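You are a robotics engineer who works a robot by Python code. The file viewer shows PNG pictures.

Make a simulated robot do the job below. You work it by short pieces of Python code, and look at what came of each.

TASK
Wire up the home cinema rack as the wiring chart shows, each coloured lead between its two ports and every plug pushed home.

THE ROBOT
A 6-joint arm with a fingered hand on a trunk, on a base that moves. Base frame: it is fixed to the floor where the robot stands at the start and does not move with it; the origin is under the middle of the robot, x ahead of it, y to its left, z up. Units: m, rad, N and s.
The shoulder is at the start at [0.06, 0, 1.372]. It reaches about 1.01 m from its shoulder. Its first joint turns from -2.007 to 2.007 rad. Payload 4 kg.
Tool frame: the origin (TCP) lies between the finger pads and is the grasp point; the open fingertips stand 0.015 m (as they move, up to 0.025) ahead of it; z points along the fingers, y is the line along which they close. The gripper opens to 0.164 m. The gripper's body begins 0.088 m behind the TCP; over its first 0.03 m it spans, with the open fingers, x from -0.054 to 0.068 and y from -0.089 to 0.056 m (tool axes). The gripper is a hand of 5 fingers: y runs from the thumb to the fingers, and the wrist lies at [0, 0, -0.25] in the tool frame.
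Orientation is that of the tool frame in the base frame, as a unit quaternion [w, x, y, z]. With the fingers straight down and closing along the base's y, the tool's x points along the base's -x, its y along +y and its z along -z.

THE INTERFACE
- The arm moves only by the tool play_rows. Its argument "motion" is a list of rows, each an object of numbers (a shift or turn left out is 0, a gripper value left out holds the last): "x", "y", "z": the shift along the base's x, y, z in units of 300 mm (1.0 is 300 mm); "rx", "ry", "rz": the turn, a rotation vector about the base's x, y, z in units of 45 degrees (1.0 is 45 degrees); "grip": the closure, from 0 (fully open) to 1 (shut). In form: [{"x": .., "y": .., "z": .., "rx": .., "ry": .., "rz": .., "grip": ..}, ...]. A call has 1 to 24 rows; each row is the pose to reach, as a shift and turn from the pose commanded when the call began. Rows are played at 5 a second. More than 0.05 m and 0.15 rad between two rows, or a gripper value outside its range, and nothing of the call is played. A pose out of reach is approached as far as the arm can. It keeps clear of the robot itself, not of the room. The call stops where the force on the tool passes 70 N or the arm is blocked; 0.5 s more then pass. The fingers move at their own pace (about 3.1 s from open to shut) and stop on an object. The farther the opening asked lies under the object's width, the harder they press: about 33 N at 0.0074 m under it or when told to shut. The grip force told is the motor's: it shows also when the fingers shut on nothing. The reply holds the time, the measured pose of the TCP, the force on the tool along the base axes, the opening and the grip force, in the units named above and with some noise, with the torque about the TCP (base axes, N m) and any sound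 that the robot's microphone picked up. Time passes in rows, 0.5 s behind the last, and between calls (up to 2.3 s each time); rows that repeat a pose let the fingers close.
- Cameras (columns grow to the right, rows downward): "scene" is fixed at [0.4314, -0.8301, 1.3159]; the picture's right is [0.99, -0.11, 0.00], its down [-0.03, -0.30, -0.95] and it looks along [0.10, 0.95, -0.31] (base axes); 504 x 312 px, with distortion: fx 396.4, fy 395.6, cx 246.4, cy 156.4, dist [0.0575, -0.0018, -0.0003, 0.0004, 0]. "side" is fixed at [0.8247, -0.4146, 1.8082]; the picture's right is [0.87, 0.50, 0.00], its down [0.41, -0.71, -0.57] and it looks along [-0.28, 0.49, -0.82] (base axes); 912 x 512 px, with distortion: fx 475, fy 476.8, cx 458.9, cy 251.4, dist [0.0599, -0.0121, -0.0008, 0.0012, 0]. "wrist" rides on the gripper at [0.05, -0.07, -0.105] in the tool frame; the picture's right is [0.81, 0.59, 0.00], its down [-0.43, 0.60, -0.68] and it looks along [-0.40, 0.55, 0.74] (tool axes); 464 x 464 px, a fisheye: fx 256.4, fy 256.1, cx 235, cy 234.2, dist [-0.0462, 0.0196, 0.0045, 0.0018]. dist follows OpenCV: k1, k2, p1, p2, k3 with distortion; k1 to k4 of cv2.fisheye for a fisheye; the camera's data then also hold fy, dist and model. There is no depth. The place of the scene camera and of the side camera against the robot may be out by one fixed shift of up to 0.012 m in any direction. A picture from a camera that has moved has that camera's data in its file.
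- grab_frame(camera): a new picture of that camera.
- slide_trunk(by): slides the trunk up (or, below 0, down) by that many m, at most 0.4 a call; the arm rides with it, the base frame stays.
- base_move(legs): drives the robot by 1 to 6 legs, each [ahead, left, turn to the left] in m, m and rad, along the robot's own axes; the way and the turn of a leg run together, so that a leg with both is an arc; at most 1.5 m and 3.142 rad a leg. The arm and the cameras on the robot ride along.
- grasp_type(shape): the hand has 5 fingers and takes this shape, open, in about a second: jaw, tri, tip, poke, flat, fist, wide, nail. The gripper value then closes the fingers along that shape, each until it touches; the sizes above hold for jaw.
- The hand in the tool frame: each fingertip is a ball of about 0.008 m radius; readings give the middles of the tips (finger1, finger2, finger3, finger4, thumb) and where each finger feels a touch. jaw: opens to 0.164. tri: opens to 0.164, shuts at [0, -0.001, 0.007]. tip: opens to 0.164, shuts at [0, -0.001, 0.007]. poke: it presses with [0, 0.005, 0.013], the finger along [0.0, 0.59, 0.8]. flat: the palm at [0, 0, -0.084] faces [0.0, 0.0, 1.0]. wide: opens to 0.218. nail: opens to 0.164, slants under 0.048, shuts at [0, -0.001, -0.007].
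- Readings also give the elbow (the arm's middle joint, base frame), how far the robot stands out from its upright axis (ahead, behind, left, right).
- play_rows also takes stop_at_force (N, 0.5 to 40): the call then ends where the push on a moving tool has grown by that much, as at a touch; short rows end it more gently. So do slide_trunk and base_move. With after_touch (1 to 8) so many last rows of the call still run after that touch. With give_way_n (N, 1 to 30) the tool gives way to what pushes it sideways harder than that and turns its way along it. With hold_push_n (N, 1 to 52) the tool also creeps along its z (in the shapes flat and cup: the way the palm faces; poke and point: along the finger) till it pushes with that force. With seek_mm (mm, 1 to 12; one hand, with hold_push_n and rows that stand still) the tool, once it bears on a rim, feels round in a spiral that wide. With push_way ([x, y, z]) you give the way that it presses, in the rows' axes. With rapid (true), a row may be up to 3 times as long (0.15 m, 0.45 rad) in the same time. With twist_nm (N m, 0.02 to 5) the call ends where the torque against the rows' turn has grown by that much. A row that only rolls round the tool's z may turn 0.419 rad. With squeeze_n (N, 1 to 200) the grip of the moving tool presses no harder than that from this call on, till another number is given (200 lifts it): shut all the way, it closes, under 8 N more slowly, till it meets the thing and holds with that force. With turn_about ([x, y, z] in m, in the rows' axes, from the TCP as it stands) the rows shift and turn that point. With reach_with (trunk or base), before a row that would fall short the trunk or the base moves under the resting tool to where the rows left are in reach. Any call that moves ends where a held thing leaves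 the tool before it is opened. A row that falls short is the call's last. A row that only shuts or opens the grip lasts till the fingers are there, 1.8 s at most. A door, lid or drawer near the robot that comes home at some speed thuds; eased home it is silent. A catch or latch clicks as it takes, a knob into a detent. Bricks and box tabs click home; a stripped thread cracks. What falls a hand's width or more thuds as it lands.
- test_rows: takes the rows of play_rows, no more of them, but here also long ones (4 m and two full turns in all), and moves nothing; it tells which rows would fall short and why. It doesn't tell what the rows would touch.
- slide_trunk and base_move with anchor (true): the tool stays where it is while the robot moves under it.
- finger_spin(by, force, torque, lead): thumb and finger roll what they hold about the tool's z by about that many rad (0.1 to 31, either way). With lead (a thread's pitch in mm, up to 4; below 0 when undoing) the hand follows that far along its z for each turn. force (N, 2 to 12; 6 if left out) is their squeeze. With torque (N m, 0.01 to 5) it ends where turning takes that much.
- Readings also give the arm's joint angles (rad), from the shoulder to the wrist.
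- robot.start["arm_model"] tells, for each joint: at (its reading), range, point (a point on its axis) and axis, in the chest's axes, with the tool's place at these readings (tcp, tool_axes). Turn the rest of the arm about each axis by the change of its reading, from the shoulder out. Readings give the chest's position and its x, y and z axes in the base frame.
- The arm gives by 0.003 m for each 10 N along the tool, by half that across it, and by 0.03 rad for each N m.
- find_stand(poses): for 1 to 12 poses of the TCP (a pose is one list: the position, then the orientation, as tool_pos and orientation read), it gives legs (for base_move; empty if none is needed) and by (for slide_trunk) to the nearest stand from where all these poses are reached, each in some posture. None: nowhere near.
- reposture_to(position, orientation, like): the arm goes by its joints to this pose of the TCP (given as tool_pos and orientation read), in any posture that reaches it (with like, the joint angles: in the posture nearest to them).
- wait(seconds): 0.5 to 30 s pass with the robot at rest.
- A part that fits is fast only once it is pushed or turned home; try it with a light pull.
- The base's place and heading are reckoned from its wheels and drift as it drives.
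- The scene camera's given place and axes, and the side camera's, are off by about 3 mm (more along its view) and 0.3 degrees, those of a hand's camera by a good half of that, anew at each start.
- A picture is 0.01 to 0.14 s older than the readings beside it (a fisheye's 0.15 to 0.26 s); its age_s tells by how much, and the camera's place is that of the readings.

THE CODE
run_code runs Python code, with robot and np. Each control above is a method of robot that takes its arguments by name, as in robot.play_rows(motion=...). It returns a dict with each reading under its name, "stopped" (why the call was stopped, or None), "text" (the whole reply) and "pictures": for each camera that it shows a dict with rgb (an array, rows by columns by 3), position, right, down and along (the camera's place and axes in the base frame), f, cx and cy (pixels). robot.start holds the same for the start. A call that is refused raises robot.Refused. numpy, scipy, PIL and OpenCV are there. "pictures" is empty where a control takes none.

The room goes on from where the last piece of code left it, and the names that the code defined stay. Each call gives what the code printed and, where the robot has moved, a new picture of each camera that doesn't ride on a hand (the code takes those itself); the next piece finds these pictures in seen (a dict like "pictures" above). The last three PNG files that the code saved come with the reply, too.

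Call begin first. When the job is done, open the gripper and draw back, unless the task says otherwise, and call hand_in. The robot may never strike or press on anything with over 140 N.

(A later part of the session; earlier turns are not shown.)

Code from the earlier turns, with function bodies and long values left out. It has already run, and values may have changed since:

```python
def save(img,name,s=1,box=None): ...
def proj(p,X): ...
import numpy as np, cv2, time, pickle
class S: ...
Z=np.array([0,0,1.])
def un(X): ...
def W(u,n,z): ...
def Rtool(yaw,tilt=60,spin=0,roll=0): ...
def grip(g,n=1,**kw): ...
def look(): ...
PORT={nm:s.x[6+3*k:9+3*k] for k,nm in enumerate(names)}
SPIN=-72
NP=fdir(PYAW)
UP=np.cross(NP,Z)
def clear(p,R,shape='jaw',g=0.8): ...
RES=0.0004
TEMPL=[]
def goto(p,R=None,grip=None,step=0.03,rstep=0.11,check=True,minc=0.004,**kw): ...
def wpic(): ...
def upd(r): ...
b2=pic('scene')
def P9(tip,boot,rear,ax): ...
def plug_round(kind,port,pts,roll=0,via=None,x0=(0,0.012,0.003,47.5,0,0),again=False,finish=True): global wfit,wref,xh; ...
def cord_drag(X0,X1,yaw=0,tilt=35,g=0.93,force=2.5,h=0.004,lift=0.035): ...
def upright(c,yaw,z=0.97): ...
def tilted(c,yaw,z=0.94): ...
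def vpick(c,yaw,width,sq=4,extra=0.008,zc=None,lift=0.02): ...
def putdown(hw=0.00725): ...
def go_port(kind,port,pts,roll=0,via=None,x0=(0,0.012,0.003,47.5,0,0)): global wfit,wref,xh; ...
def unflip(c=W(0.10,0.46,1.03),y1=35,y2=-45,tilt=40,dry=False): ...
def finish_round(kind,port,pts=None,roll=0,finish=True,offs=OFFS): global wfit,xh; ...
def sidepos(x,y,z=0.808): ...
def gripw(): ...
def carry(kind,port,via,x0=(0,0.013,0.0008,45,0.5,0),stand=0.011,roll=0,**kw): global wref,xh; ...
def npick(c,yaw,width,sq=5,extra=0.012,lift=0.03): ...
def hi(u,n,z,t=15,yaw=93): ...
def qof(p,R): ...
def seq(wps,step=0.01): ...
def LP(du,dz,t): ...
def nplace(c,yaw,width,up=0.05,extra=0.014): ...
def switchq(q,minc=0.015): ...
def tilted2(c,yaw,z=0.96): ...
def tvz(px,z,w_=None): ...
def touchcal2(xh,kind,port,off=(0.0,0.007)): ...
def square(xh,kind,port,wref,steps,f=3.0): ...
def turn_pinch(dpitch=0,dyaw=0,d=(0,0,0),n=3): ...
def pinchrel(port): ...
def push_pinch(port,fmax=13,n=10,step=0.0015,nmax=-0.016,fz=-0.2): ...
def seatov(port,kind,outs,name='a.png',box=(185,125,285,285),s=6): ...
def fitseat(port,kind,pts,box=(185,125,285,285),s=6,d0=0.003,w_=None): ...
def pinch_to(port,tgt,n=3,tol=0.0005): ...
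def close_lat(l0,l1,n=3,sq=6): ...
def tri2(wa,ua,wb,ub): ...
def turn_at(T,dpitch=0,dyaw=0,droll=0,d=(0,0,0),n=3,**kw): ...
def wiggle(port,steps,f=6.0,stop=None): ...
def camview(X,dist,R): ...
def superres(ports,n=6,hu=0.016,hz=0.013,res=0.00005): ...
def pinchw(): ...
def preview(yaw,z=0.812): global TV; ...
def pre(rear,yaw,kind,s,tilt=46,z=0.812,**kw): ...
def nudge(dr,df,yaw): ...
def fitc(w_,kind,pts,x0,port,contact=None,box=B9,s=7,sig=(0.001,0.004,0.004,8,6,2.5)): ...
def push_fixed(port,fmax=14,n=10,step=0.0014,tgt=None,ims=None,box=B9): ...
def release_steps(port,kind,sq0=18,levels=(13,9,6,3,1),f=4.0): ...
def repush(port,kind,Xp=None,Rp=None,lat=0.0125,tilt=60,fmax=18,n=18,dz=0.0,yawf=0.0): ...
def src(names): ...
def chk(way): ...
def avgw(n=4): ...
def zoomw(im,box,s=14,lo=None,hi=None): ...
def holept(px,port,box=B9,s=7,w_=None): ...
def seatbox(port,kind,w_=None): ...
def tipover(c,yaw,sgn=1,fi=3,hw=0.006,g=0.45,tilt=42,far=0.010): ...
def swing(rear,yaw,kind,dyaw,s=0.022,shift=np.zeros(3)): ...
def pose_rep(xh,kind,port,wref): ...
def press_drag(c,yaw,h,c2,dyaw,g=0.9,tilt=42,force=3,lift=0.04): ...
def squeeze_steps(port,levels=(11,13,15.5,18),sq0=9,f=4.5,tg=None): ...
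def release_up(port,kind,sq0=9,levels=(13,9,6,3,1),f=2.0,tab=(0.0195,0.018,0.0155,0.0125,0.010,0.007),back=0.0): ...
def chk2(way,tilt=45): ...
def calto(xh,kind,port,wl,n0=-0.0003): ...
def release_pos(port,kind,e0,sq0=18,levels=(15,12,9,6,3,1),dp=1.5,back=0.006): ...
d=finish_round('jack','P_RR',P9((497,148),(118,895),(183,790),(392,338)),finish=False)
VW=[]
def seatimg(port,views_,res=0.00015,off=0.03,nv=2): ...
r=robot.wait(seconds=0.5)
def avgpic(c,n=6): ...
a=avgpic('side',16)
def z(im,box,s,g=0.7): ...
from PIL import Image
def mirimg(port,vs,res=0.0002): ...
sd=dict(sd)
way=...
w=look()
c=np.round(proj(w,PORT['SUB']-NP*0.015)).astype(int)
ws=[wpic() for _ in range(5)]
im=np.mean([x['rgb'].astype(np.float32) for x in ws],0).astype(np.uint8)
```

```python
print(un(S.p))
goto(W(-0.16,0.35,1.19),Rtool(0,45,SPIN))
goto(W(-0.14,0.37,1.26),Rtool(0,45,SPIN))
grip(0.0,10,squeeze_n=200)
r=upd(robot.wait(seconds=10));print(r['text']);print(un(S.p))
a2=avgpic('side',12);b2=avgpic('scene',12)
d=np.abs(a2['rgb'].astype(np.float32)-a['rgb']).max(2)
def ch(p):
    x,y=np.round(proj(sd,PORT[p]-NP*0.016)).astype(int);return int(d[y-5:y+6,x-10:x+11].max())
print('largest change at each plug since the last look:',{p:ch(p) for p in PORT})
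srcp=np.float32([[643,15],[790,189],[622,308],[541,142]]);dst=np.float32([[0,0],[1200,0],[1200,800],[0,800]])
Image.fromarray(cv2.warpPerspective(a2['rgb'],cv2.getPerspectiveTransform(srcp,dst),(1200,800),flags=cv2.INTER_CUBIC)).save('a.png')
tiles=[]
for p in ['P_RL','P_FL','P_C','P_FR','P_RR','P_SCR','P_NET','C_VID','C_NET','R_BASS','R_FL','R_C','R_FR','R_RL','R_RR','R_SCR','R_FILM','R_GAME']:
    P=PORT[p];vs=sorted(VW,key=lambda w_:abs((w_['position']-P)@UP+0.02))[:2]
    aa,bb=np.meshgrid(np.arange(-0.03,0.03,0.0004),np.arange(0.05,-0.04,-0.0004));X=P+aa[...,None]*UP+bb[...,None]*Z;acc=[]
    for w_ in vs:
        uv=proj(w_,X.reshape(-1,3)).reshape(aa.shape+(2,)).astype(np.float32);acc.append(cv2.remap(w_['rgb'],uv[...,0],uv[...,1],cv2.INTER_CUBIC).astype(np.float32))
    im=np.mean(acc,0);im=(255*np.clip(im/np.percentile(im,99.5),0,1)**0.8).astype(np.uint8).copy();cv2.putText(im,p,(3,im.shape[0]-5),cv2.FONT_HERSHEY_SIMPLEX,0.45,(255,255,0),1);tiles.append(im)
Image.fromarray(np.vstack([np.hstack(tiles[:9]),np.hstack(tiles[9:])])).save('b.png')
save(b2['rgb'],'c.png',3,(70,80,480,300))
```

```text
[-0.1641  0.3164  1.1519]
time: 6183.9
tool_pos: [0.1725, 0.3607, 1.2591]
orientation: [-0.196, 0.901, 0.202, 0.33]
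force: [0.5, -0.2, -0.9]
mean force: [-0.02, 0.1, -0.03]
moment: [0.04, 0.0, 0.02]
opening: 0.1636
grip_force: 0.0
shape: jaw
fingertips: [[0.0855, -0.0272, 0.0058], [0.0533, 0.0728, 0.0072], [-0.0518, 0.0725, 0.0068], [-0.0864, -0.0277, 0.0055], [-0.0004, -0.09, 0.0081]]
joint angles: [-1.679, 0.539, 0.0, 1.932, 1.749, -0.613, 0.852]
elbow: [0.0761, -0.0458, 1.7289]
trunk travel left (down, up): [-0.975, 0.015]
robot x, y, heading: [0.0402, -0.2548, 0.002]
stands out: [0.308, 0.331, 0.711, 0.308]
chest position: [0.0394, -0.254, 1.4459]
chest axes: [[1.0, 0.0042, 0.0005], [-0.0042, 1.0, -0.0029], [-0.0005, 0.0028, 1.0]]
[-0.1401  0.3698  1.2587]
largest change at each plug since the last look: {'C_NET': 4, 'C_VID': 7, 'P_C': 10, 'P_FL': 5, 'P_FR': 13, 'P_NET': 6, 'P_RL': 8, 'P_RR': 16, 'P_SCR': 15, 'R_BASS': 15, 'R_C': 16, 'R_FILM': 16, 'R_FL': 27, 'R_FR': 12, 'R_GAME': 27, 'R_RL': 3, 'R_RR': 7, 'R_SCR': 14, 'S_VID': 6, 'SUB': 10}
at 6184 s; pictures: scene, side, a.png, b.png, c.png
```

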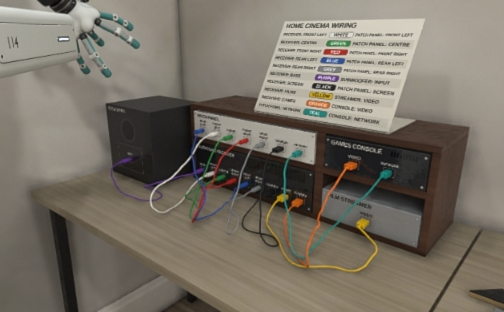

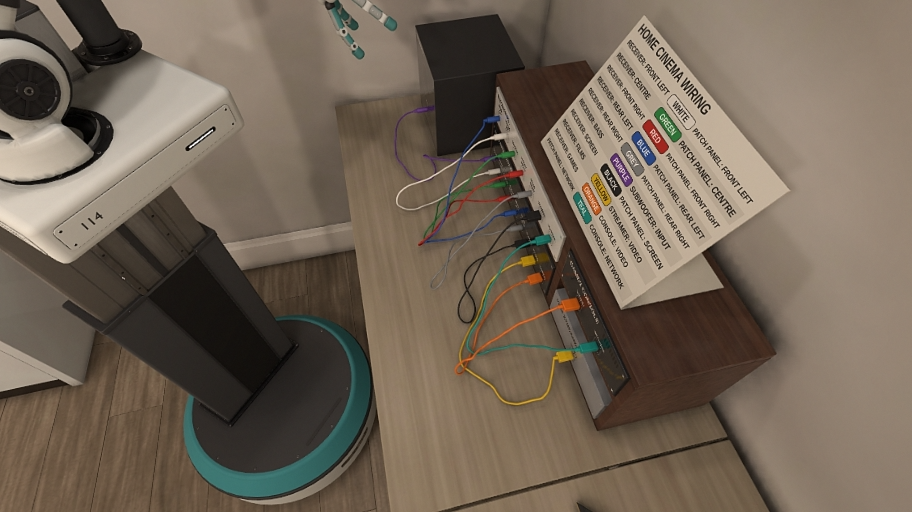

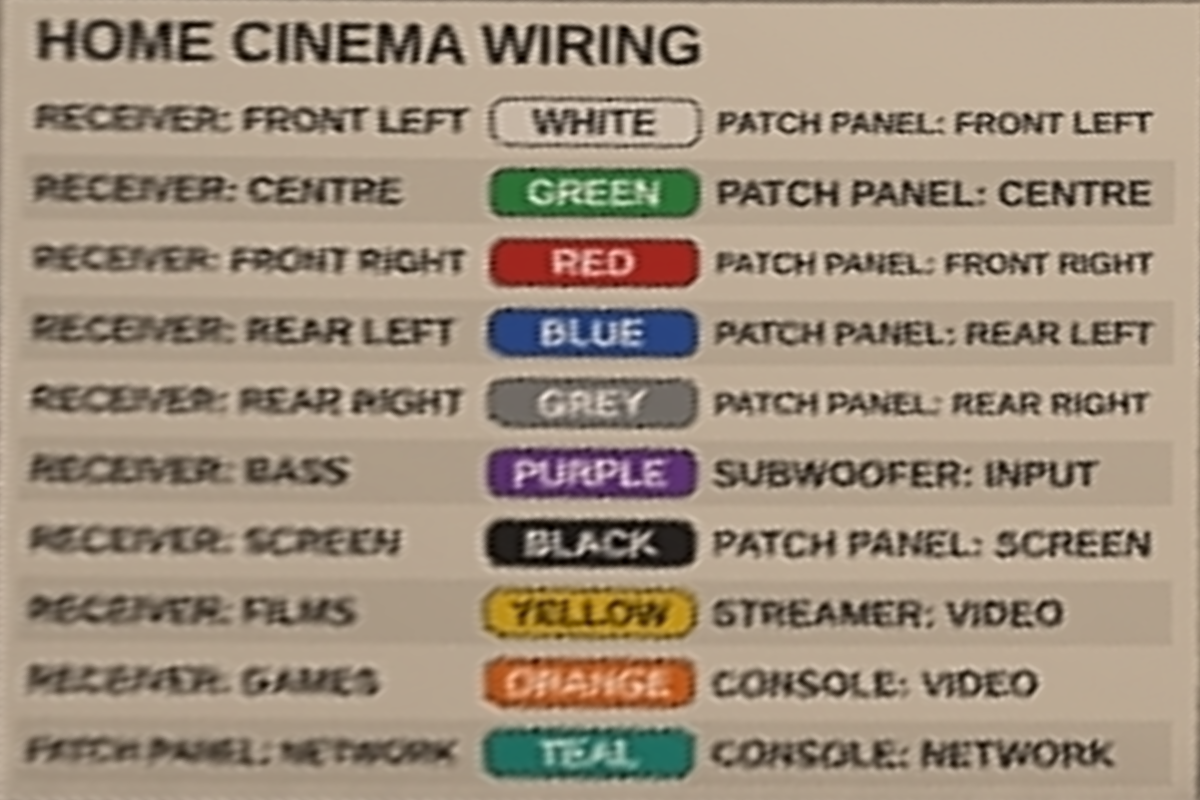

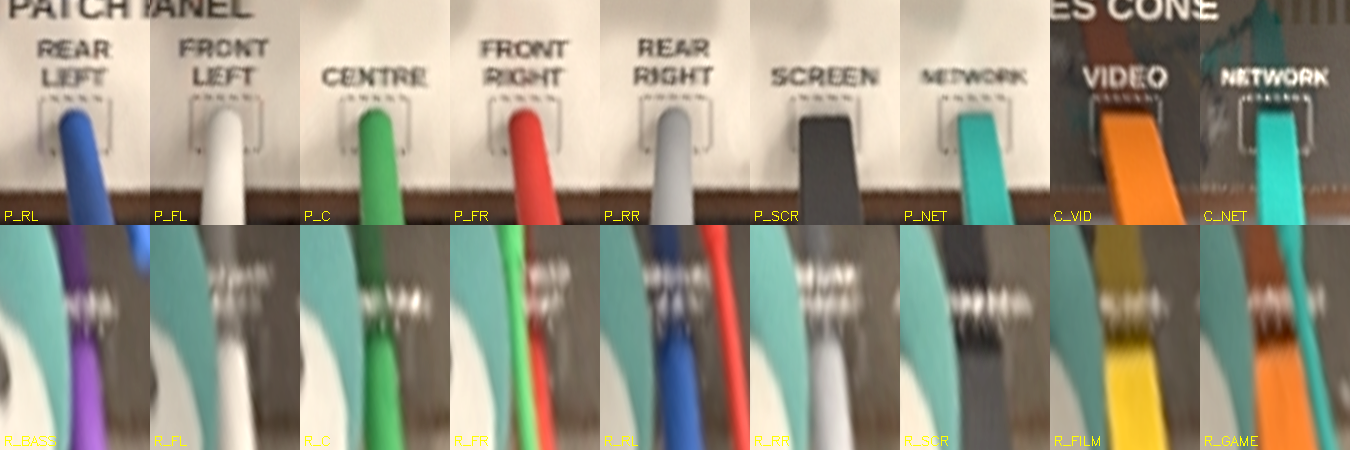

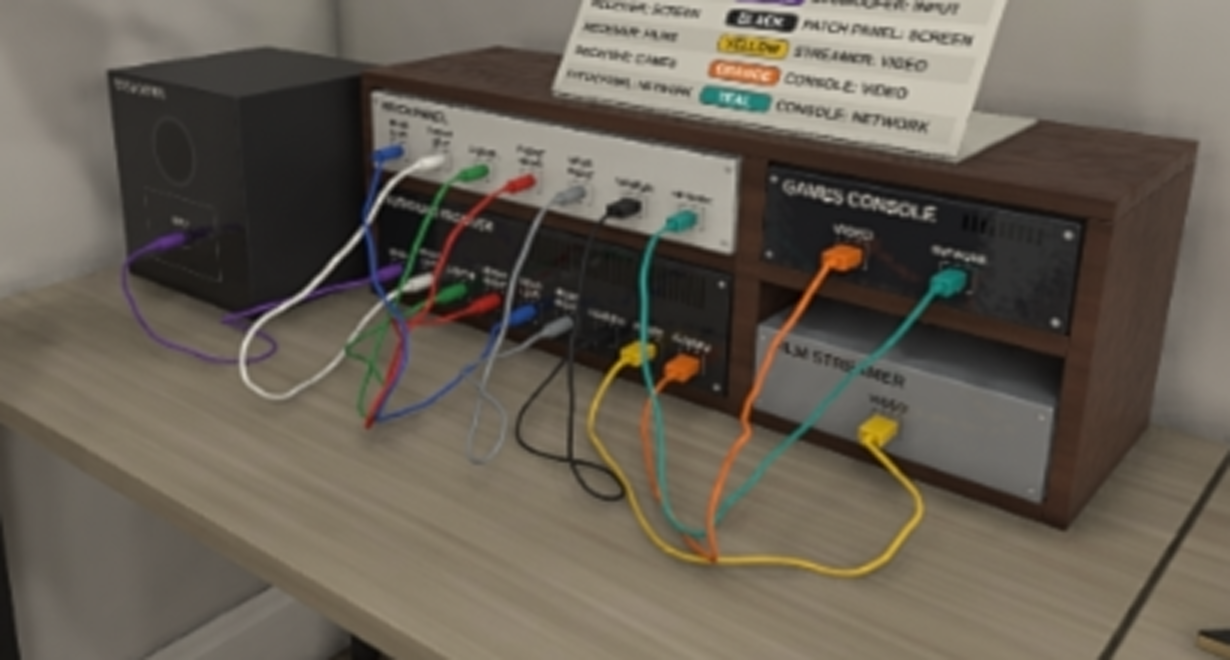

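```python
def shift(p):
    x,y=np.round(proj(sd,PORT[p]-NP*0.016)).astype(int)
    g=lambda im:cv2.resize(im[y-9:y+10,x-16:x+17].astype(np.float32),None,fx=10,fy=10,interpolation=cv2.INTER_CUBIC)
    A,B=g(a['rgb']),g(a2['rgb']);m=cv2.matchTemplate(B,A[20:-20,20:-20],cv2.TM_CCOEFF_NORMED);_,v,_,(i,j)=cv2.minMaxLoc(m);return ((i-20)/10,(j-20)/10,round(v,3))
print({p:shift(p) for p in PORT})
cv=np.full((420,1500),128,np.uint8)
for nm,X,hu,hz,t in TEMPL:
    u,n,zz=un(X)
    if zz<0.93 and -0.12<u<0.37:
        tt=np.clip((t-t.min())/(t.max()-t.min())*255,0,255).astype(np.uint8);s_=RES/0.00033;tt=cv2.resize(tt,None,fx=s_,fy=s_)
        x0=int((u+0.12)/0.00033-tt.shape[1]/2);y0=int((0.94-zz)/0.00033-tt.shape[0]/2)
        if x0>=0 and y0>=0 and x0+tt.shape[1]<=1500 and y0+tt.shape[0]<=420: cv[y0:y0+tt.shape[0],x0:x0+tt.shape[1]]=tt
for p in PORT:
    if p.startswith('R_'): cv2.putText(cv,p,(int((un(PORT[p])[0]+0.12)/0.00033)-35,380),cv2.FONT_HERSHEY_SIMPLEX,0.7,255,2)
Image.fromarray(cv).save('a.png')
```

```text
{'C_NET': (0.0, 0.0, 1.0), 'C_VID': (0.0, 0.0, 0.999), 'P_C': (0.0, 0.0, 0.997), 'P_FL': (0.0, 0.0, 1.0), 'P_FR': (0.0, 0.0, 0.997), 'P_NET': (0.0, 0.0, 0.999), 'P_RL': (0.0, 0.0, 1.0), 'P_RR': (0.0, 0.0, 0.998), 'P_SCR': (0.0, 0.0, 0.999), 'R_BASS': (0.0, 0.0, 0.977), 'R_C': (0.0, 0.0, 0.979), 'R_FILM': (0.0, 0.0, 0.988), 'R_FL': (0.0, 0.0, 0.99), 'R_FR': (0.0, 0.0, 0.988), 'R_GAME': (0.0, 0.0, 0.987), 'R_RL': (0.0, 0.0, 0.998), 'R_RR': (0.0, 0.0, 0.999), 'R_SCR': (0.0, 0.0, 0.994), 'S_VID': (0.0, 0.0, 1.0), 'SUB': (0.0, 0.0, 0.99)}
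at 6184 s; pictures: a.png
```

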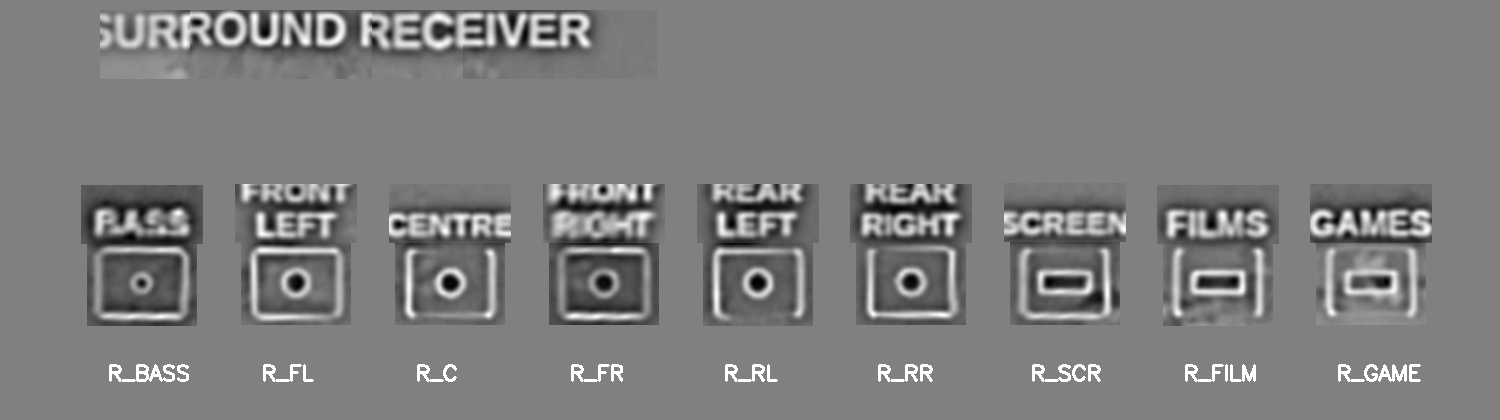

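Request:
hand_in()

```text
Handed in.
```

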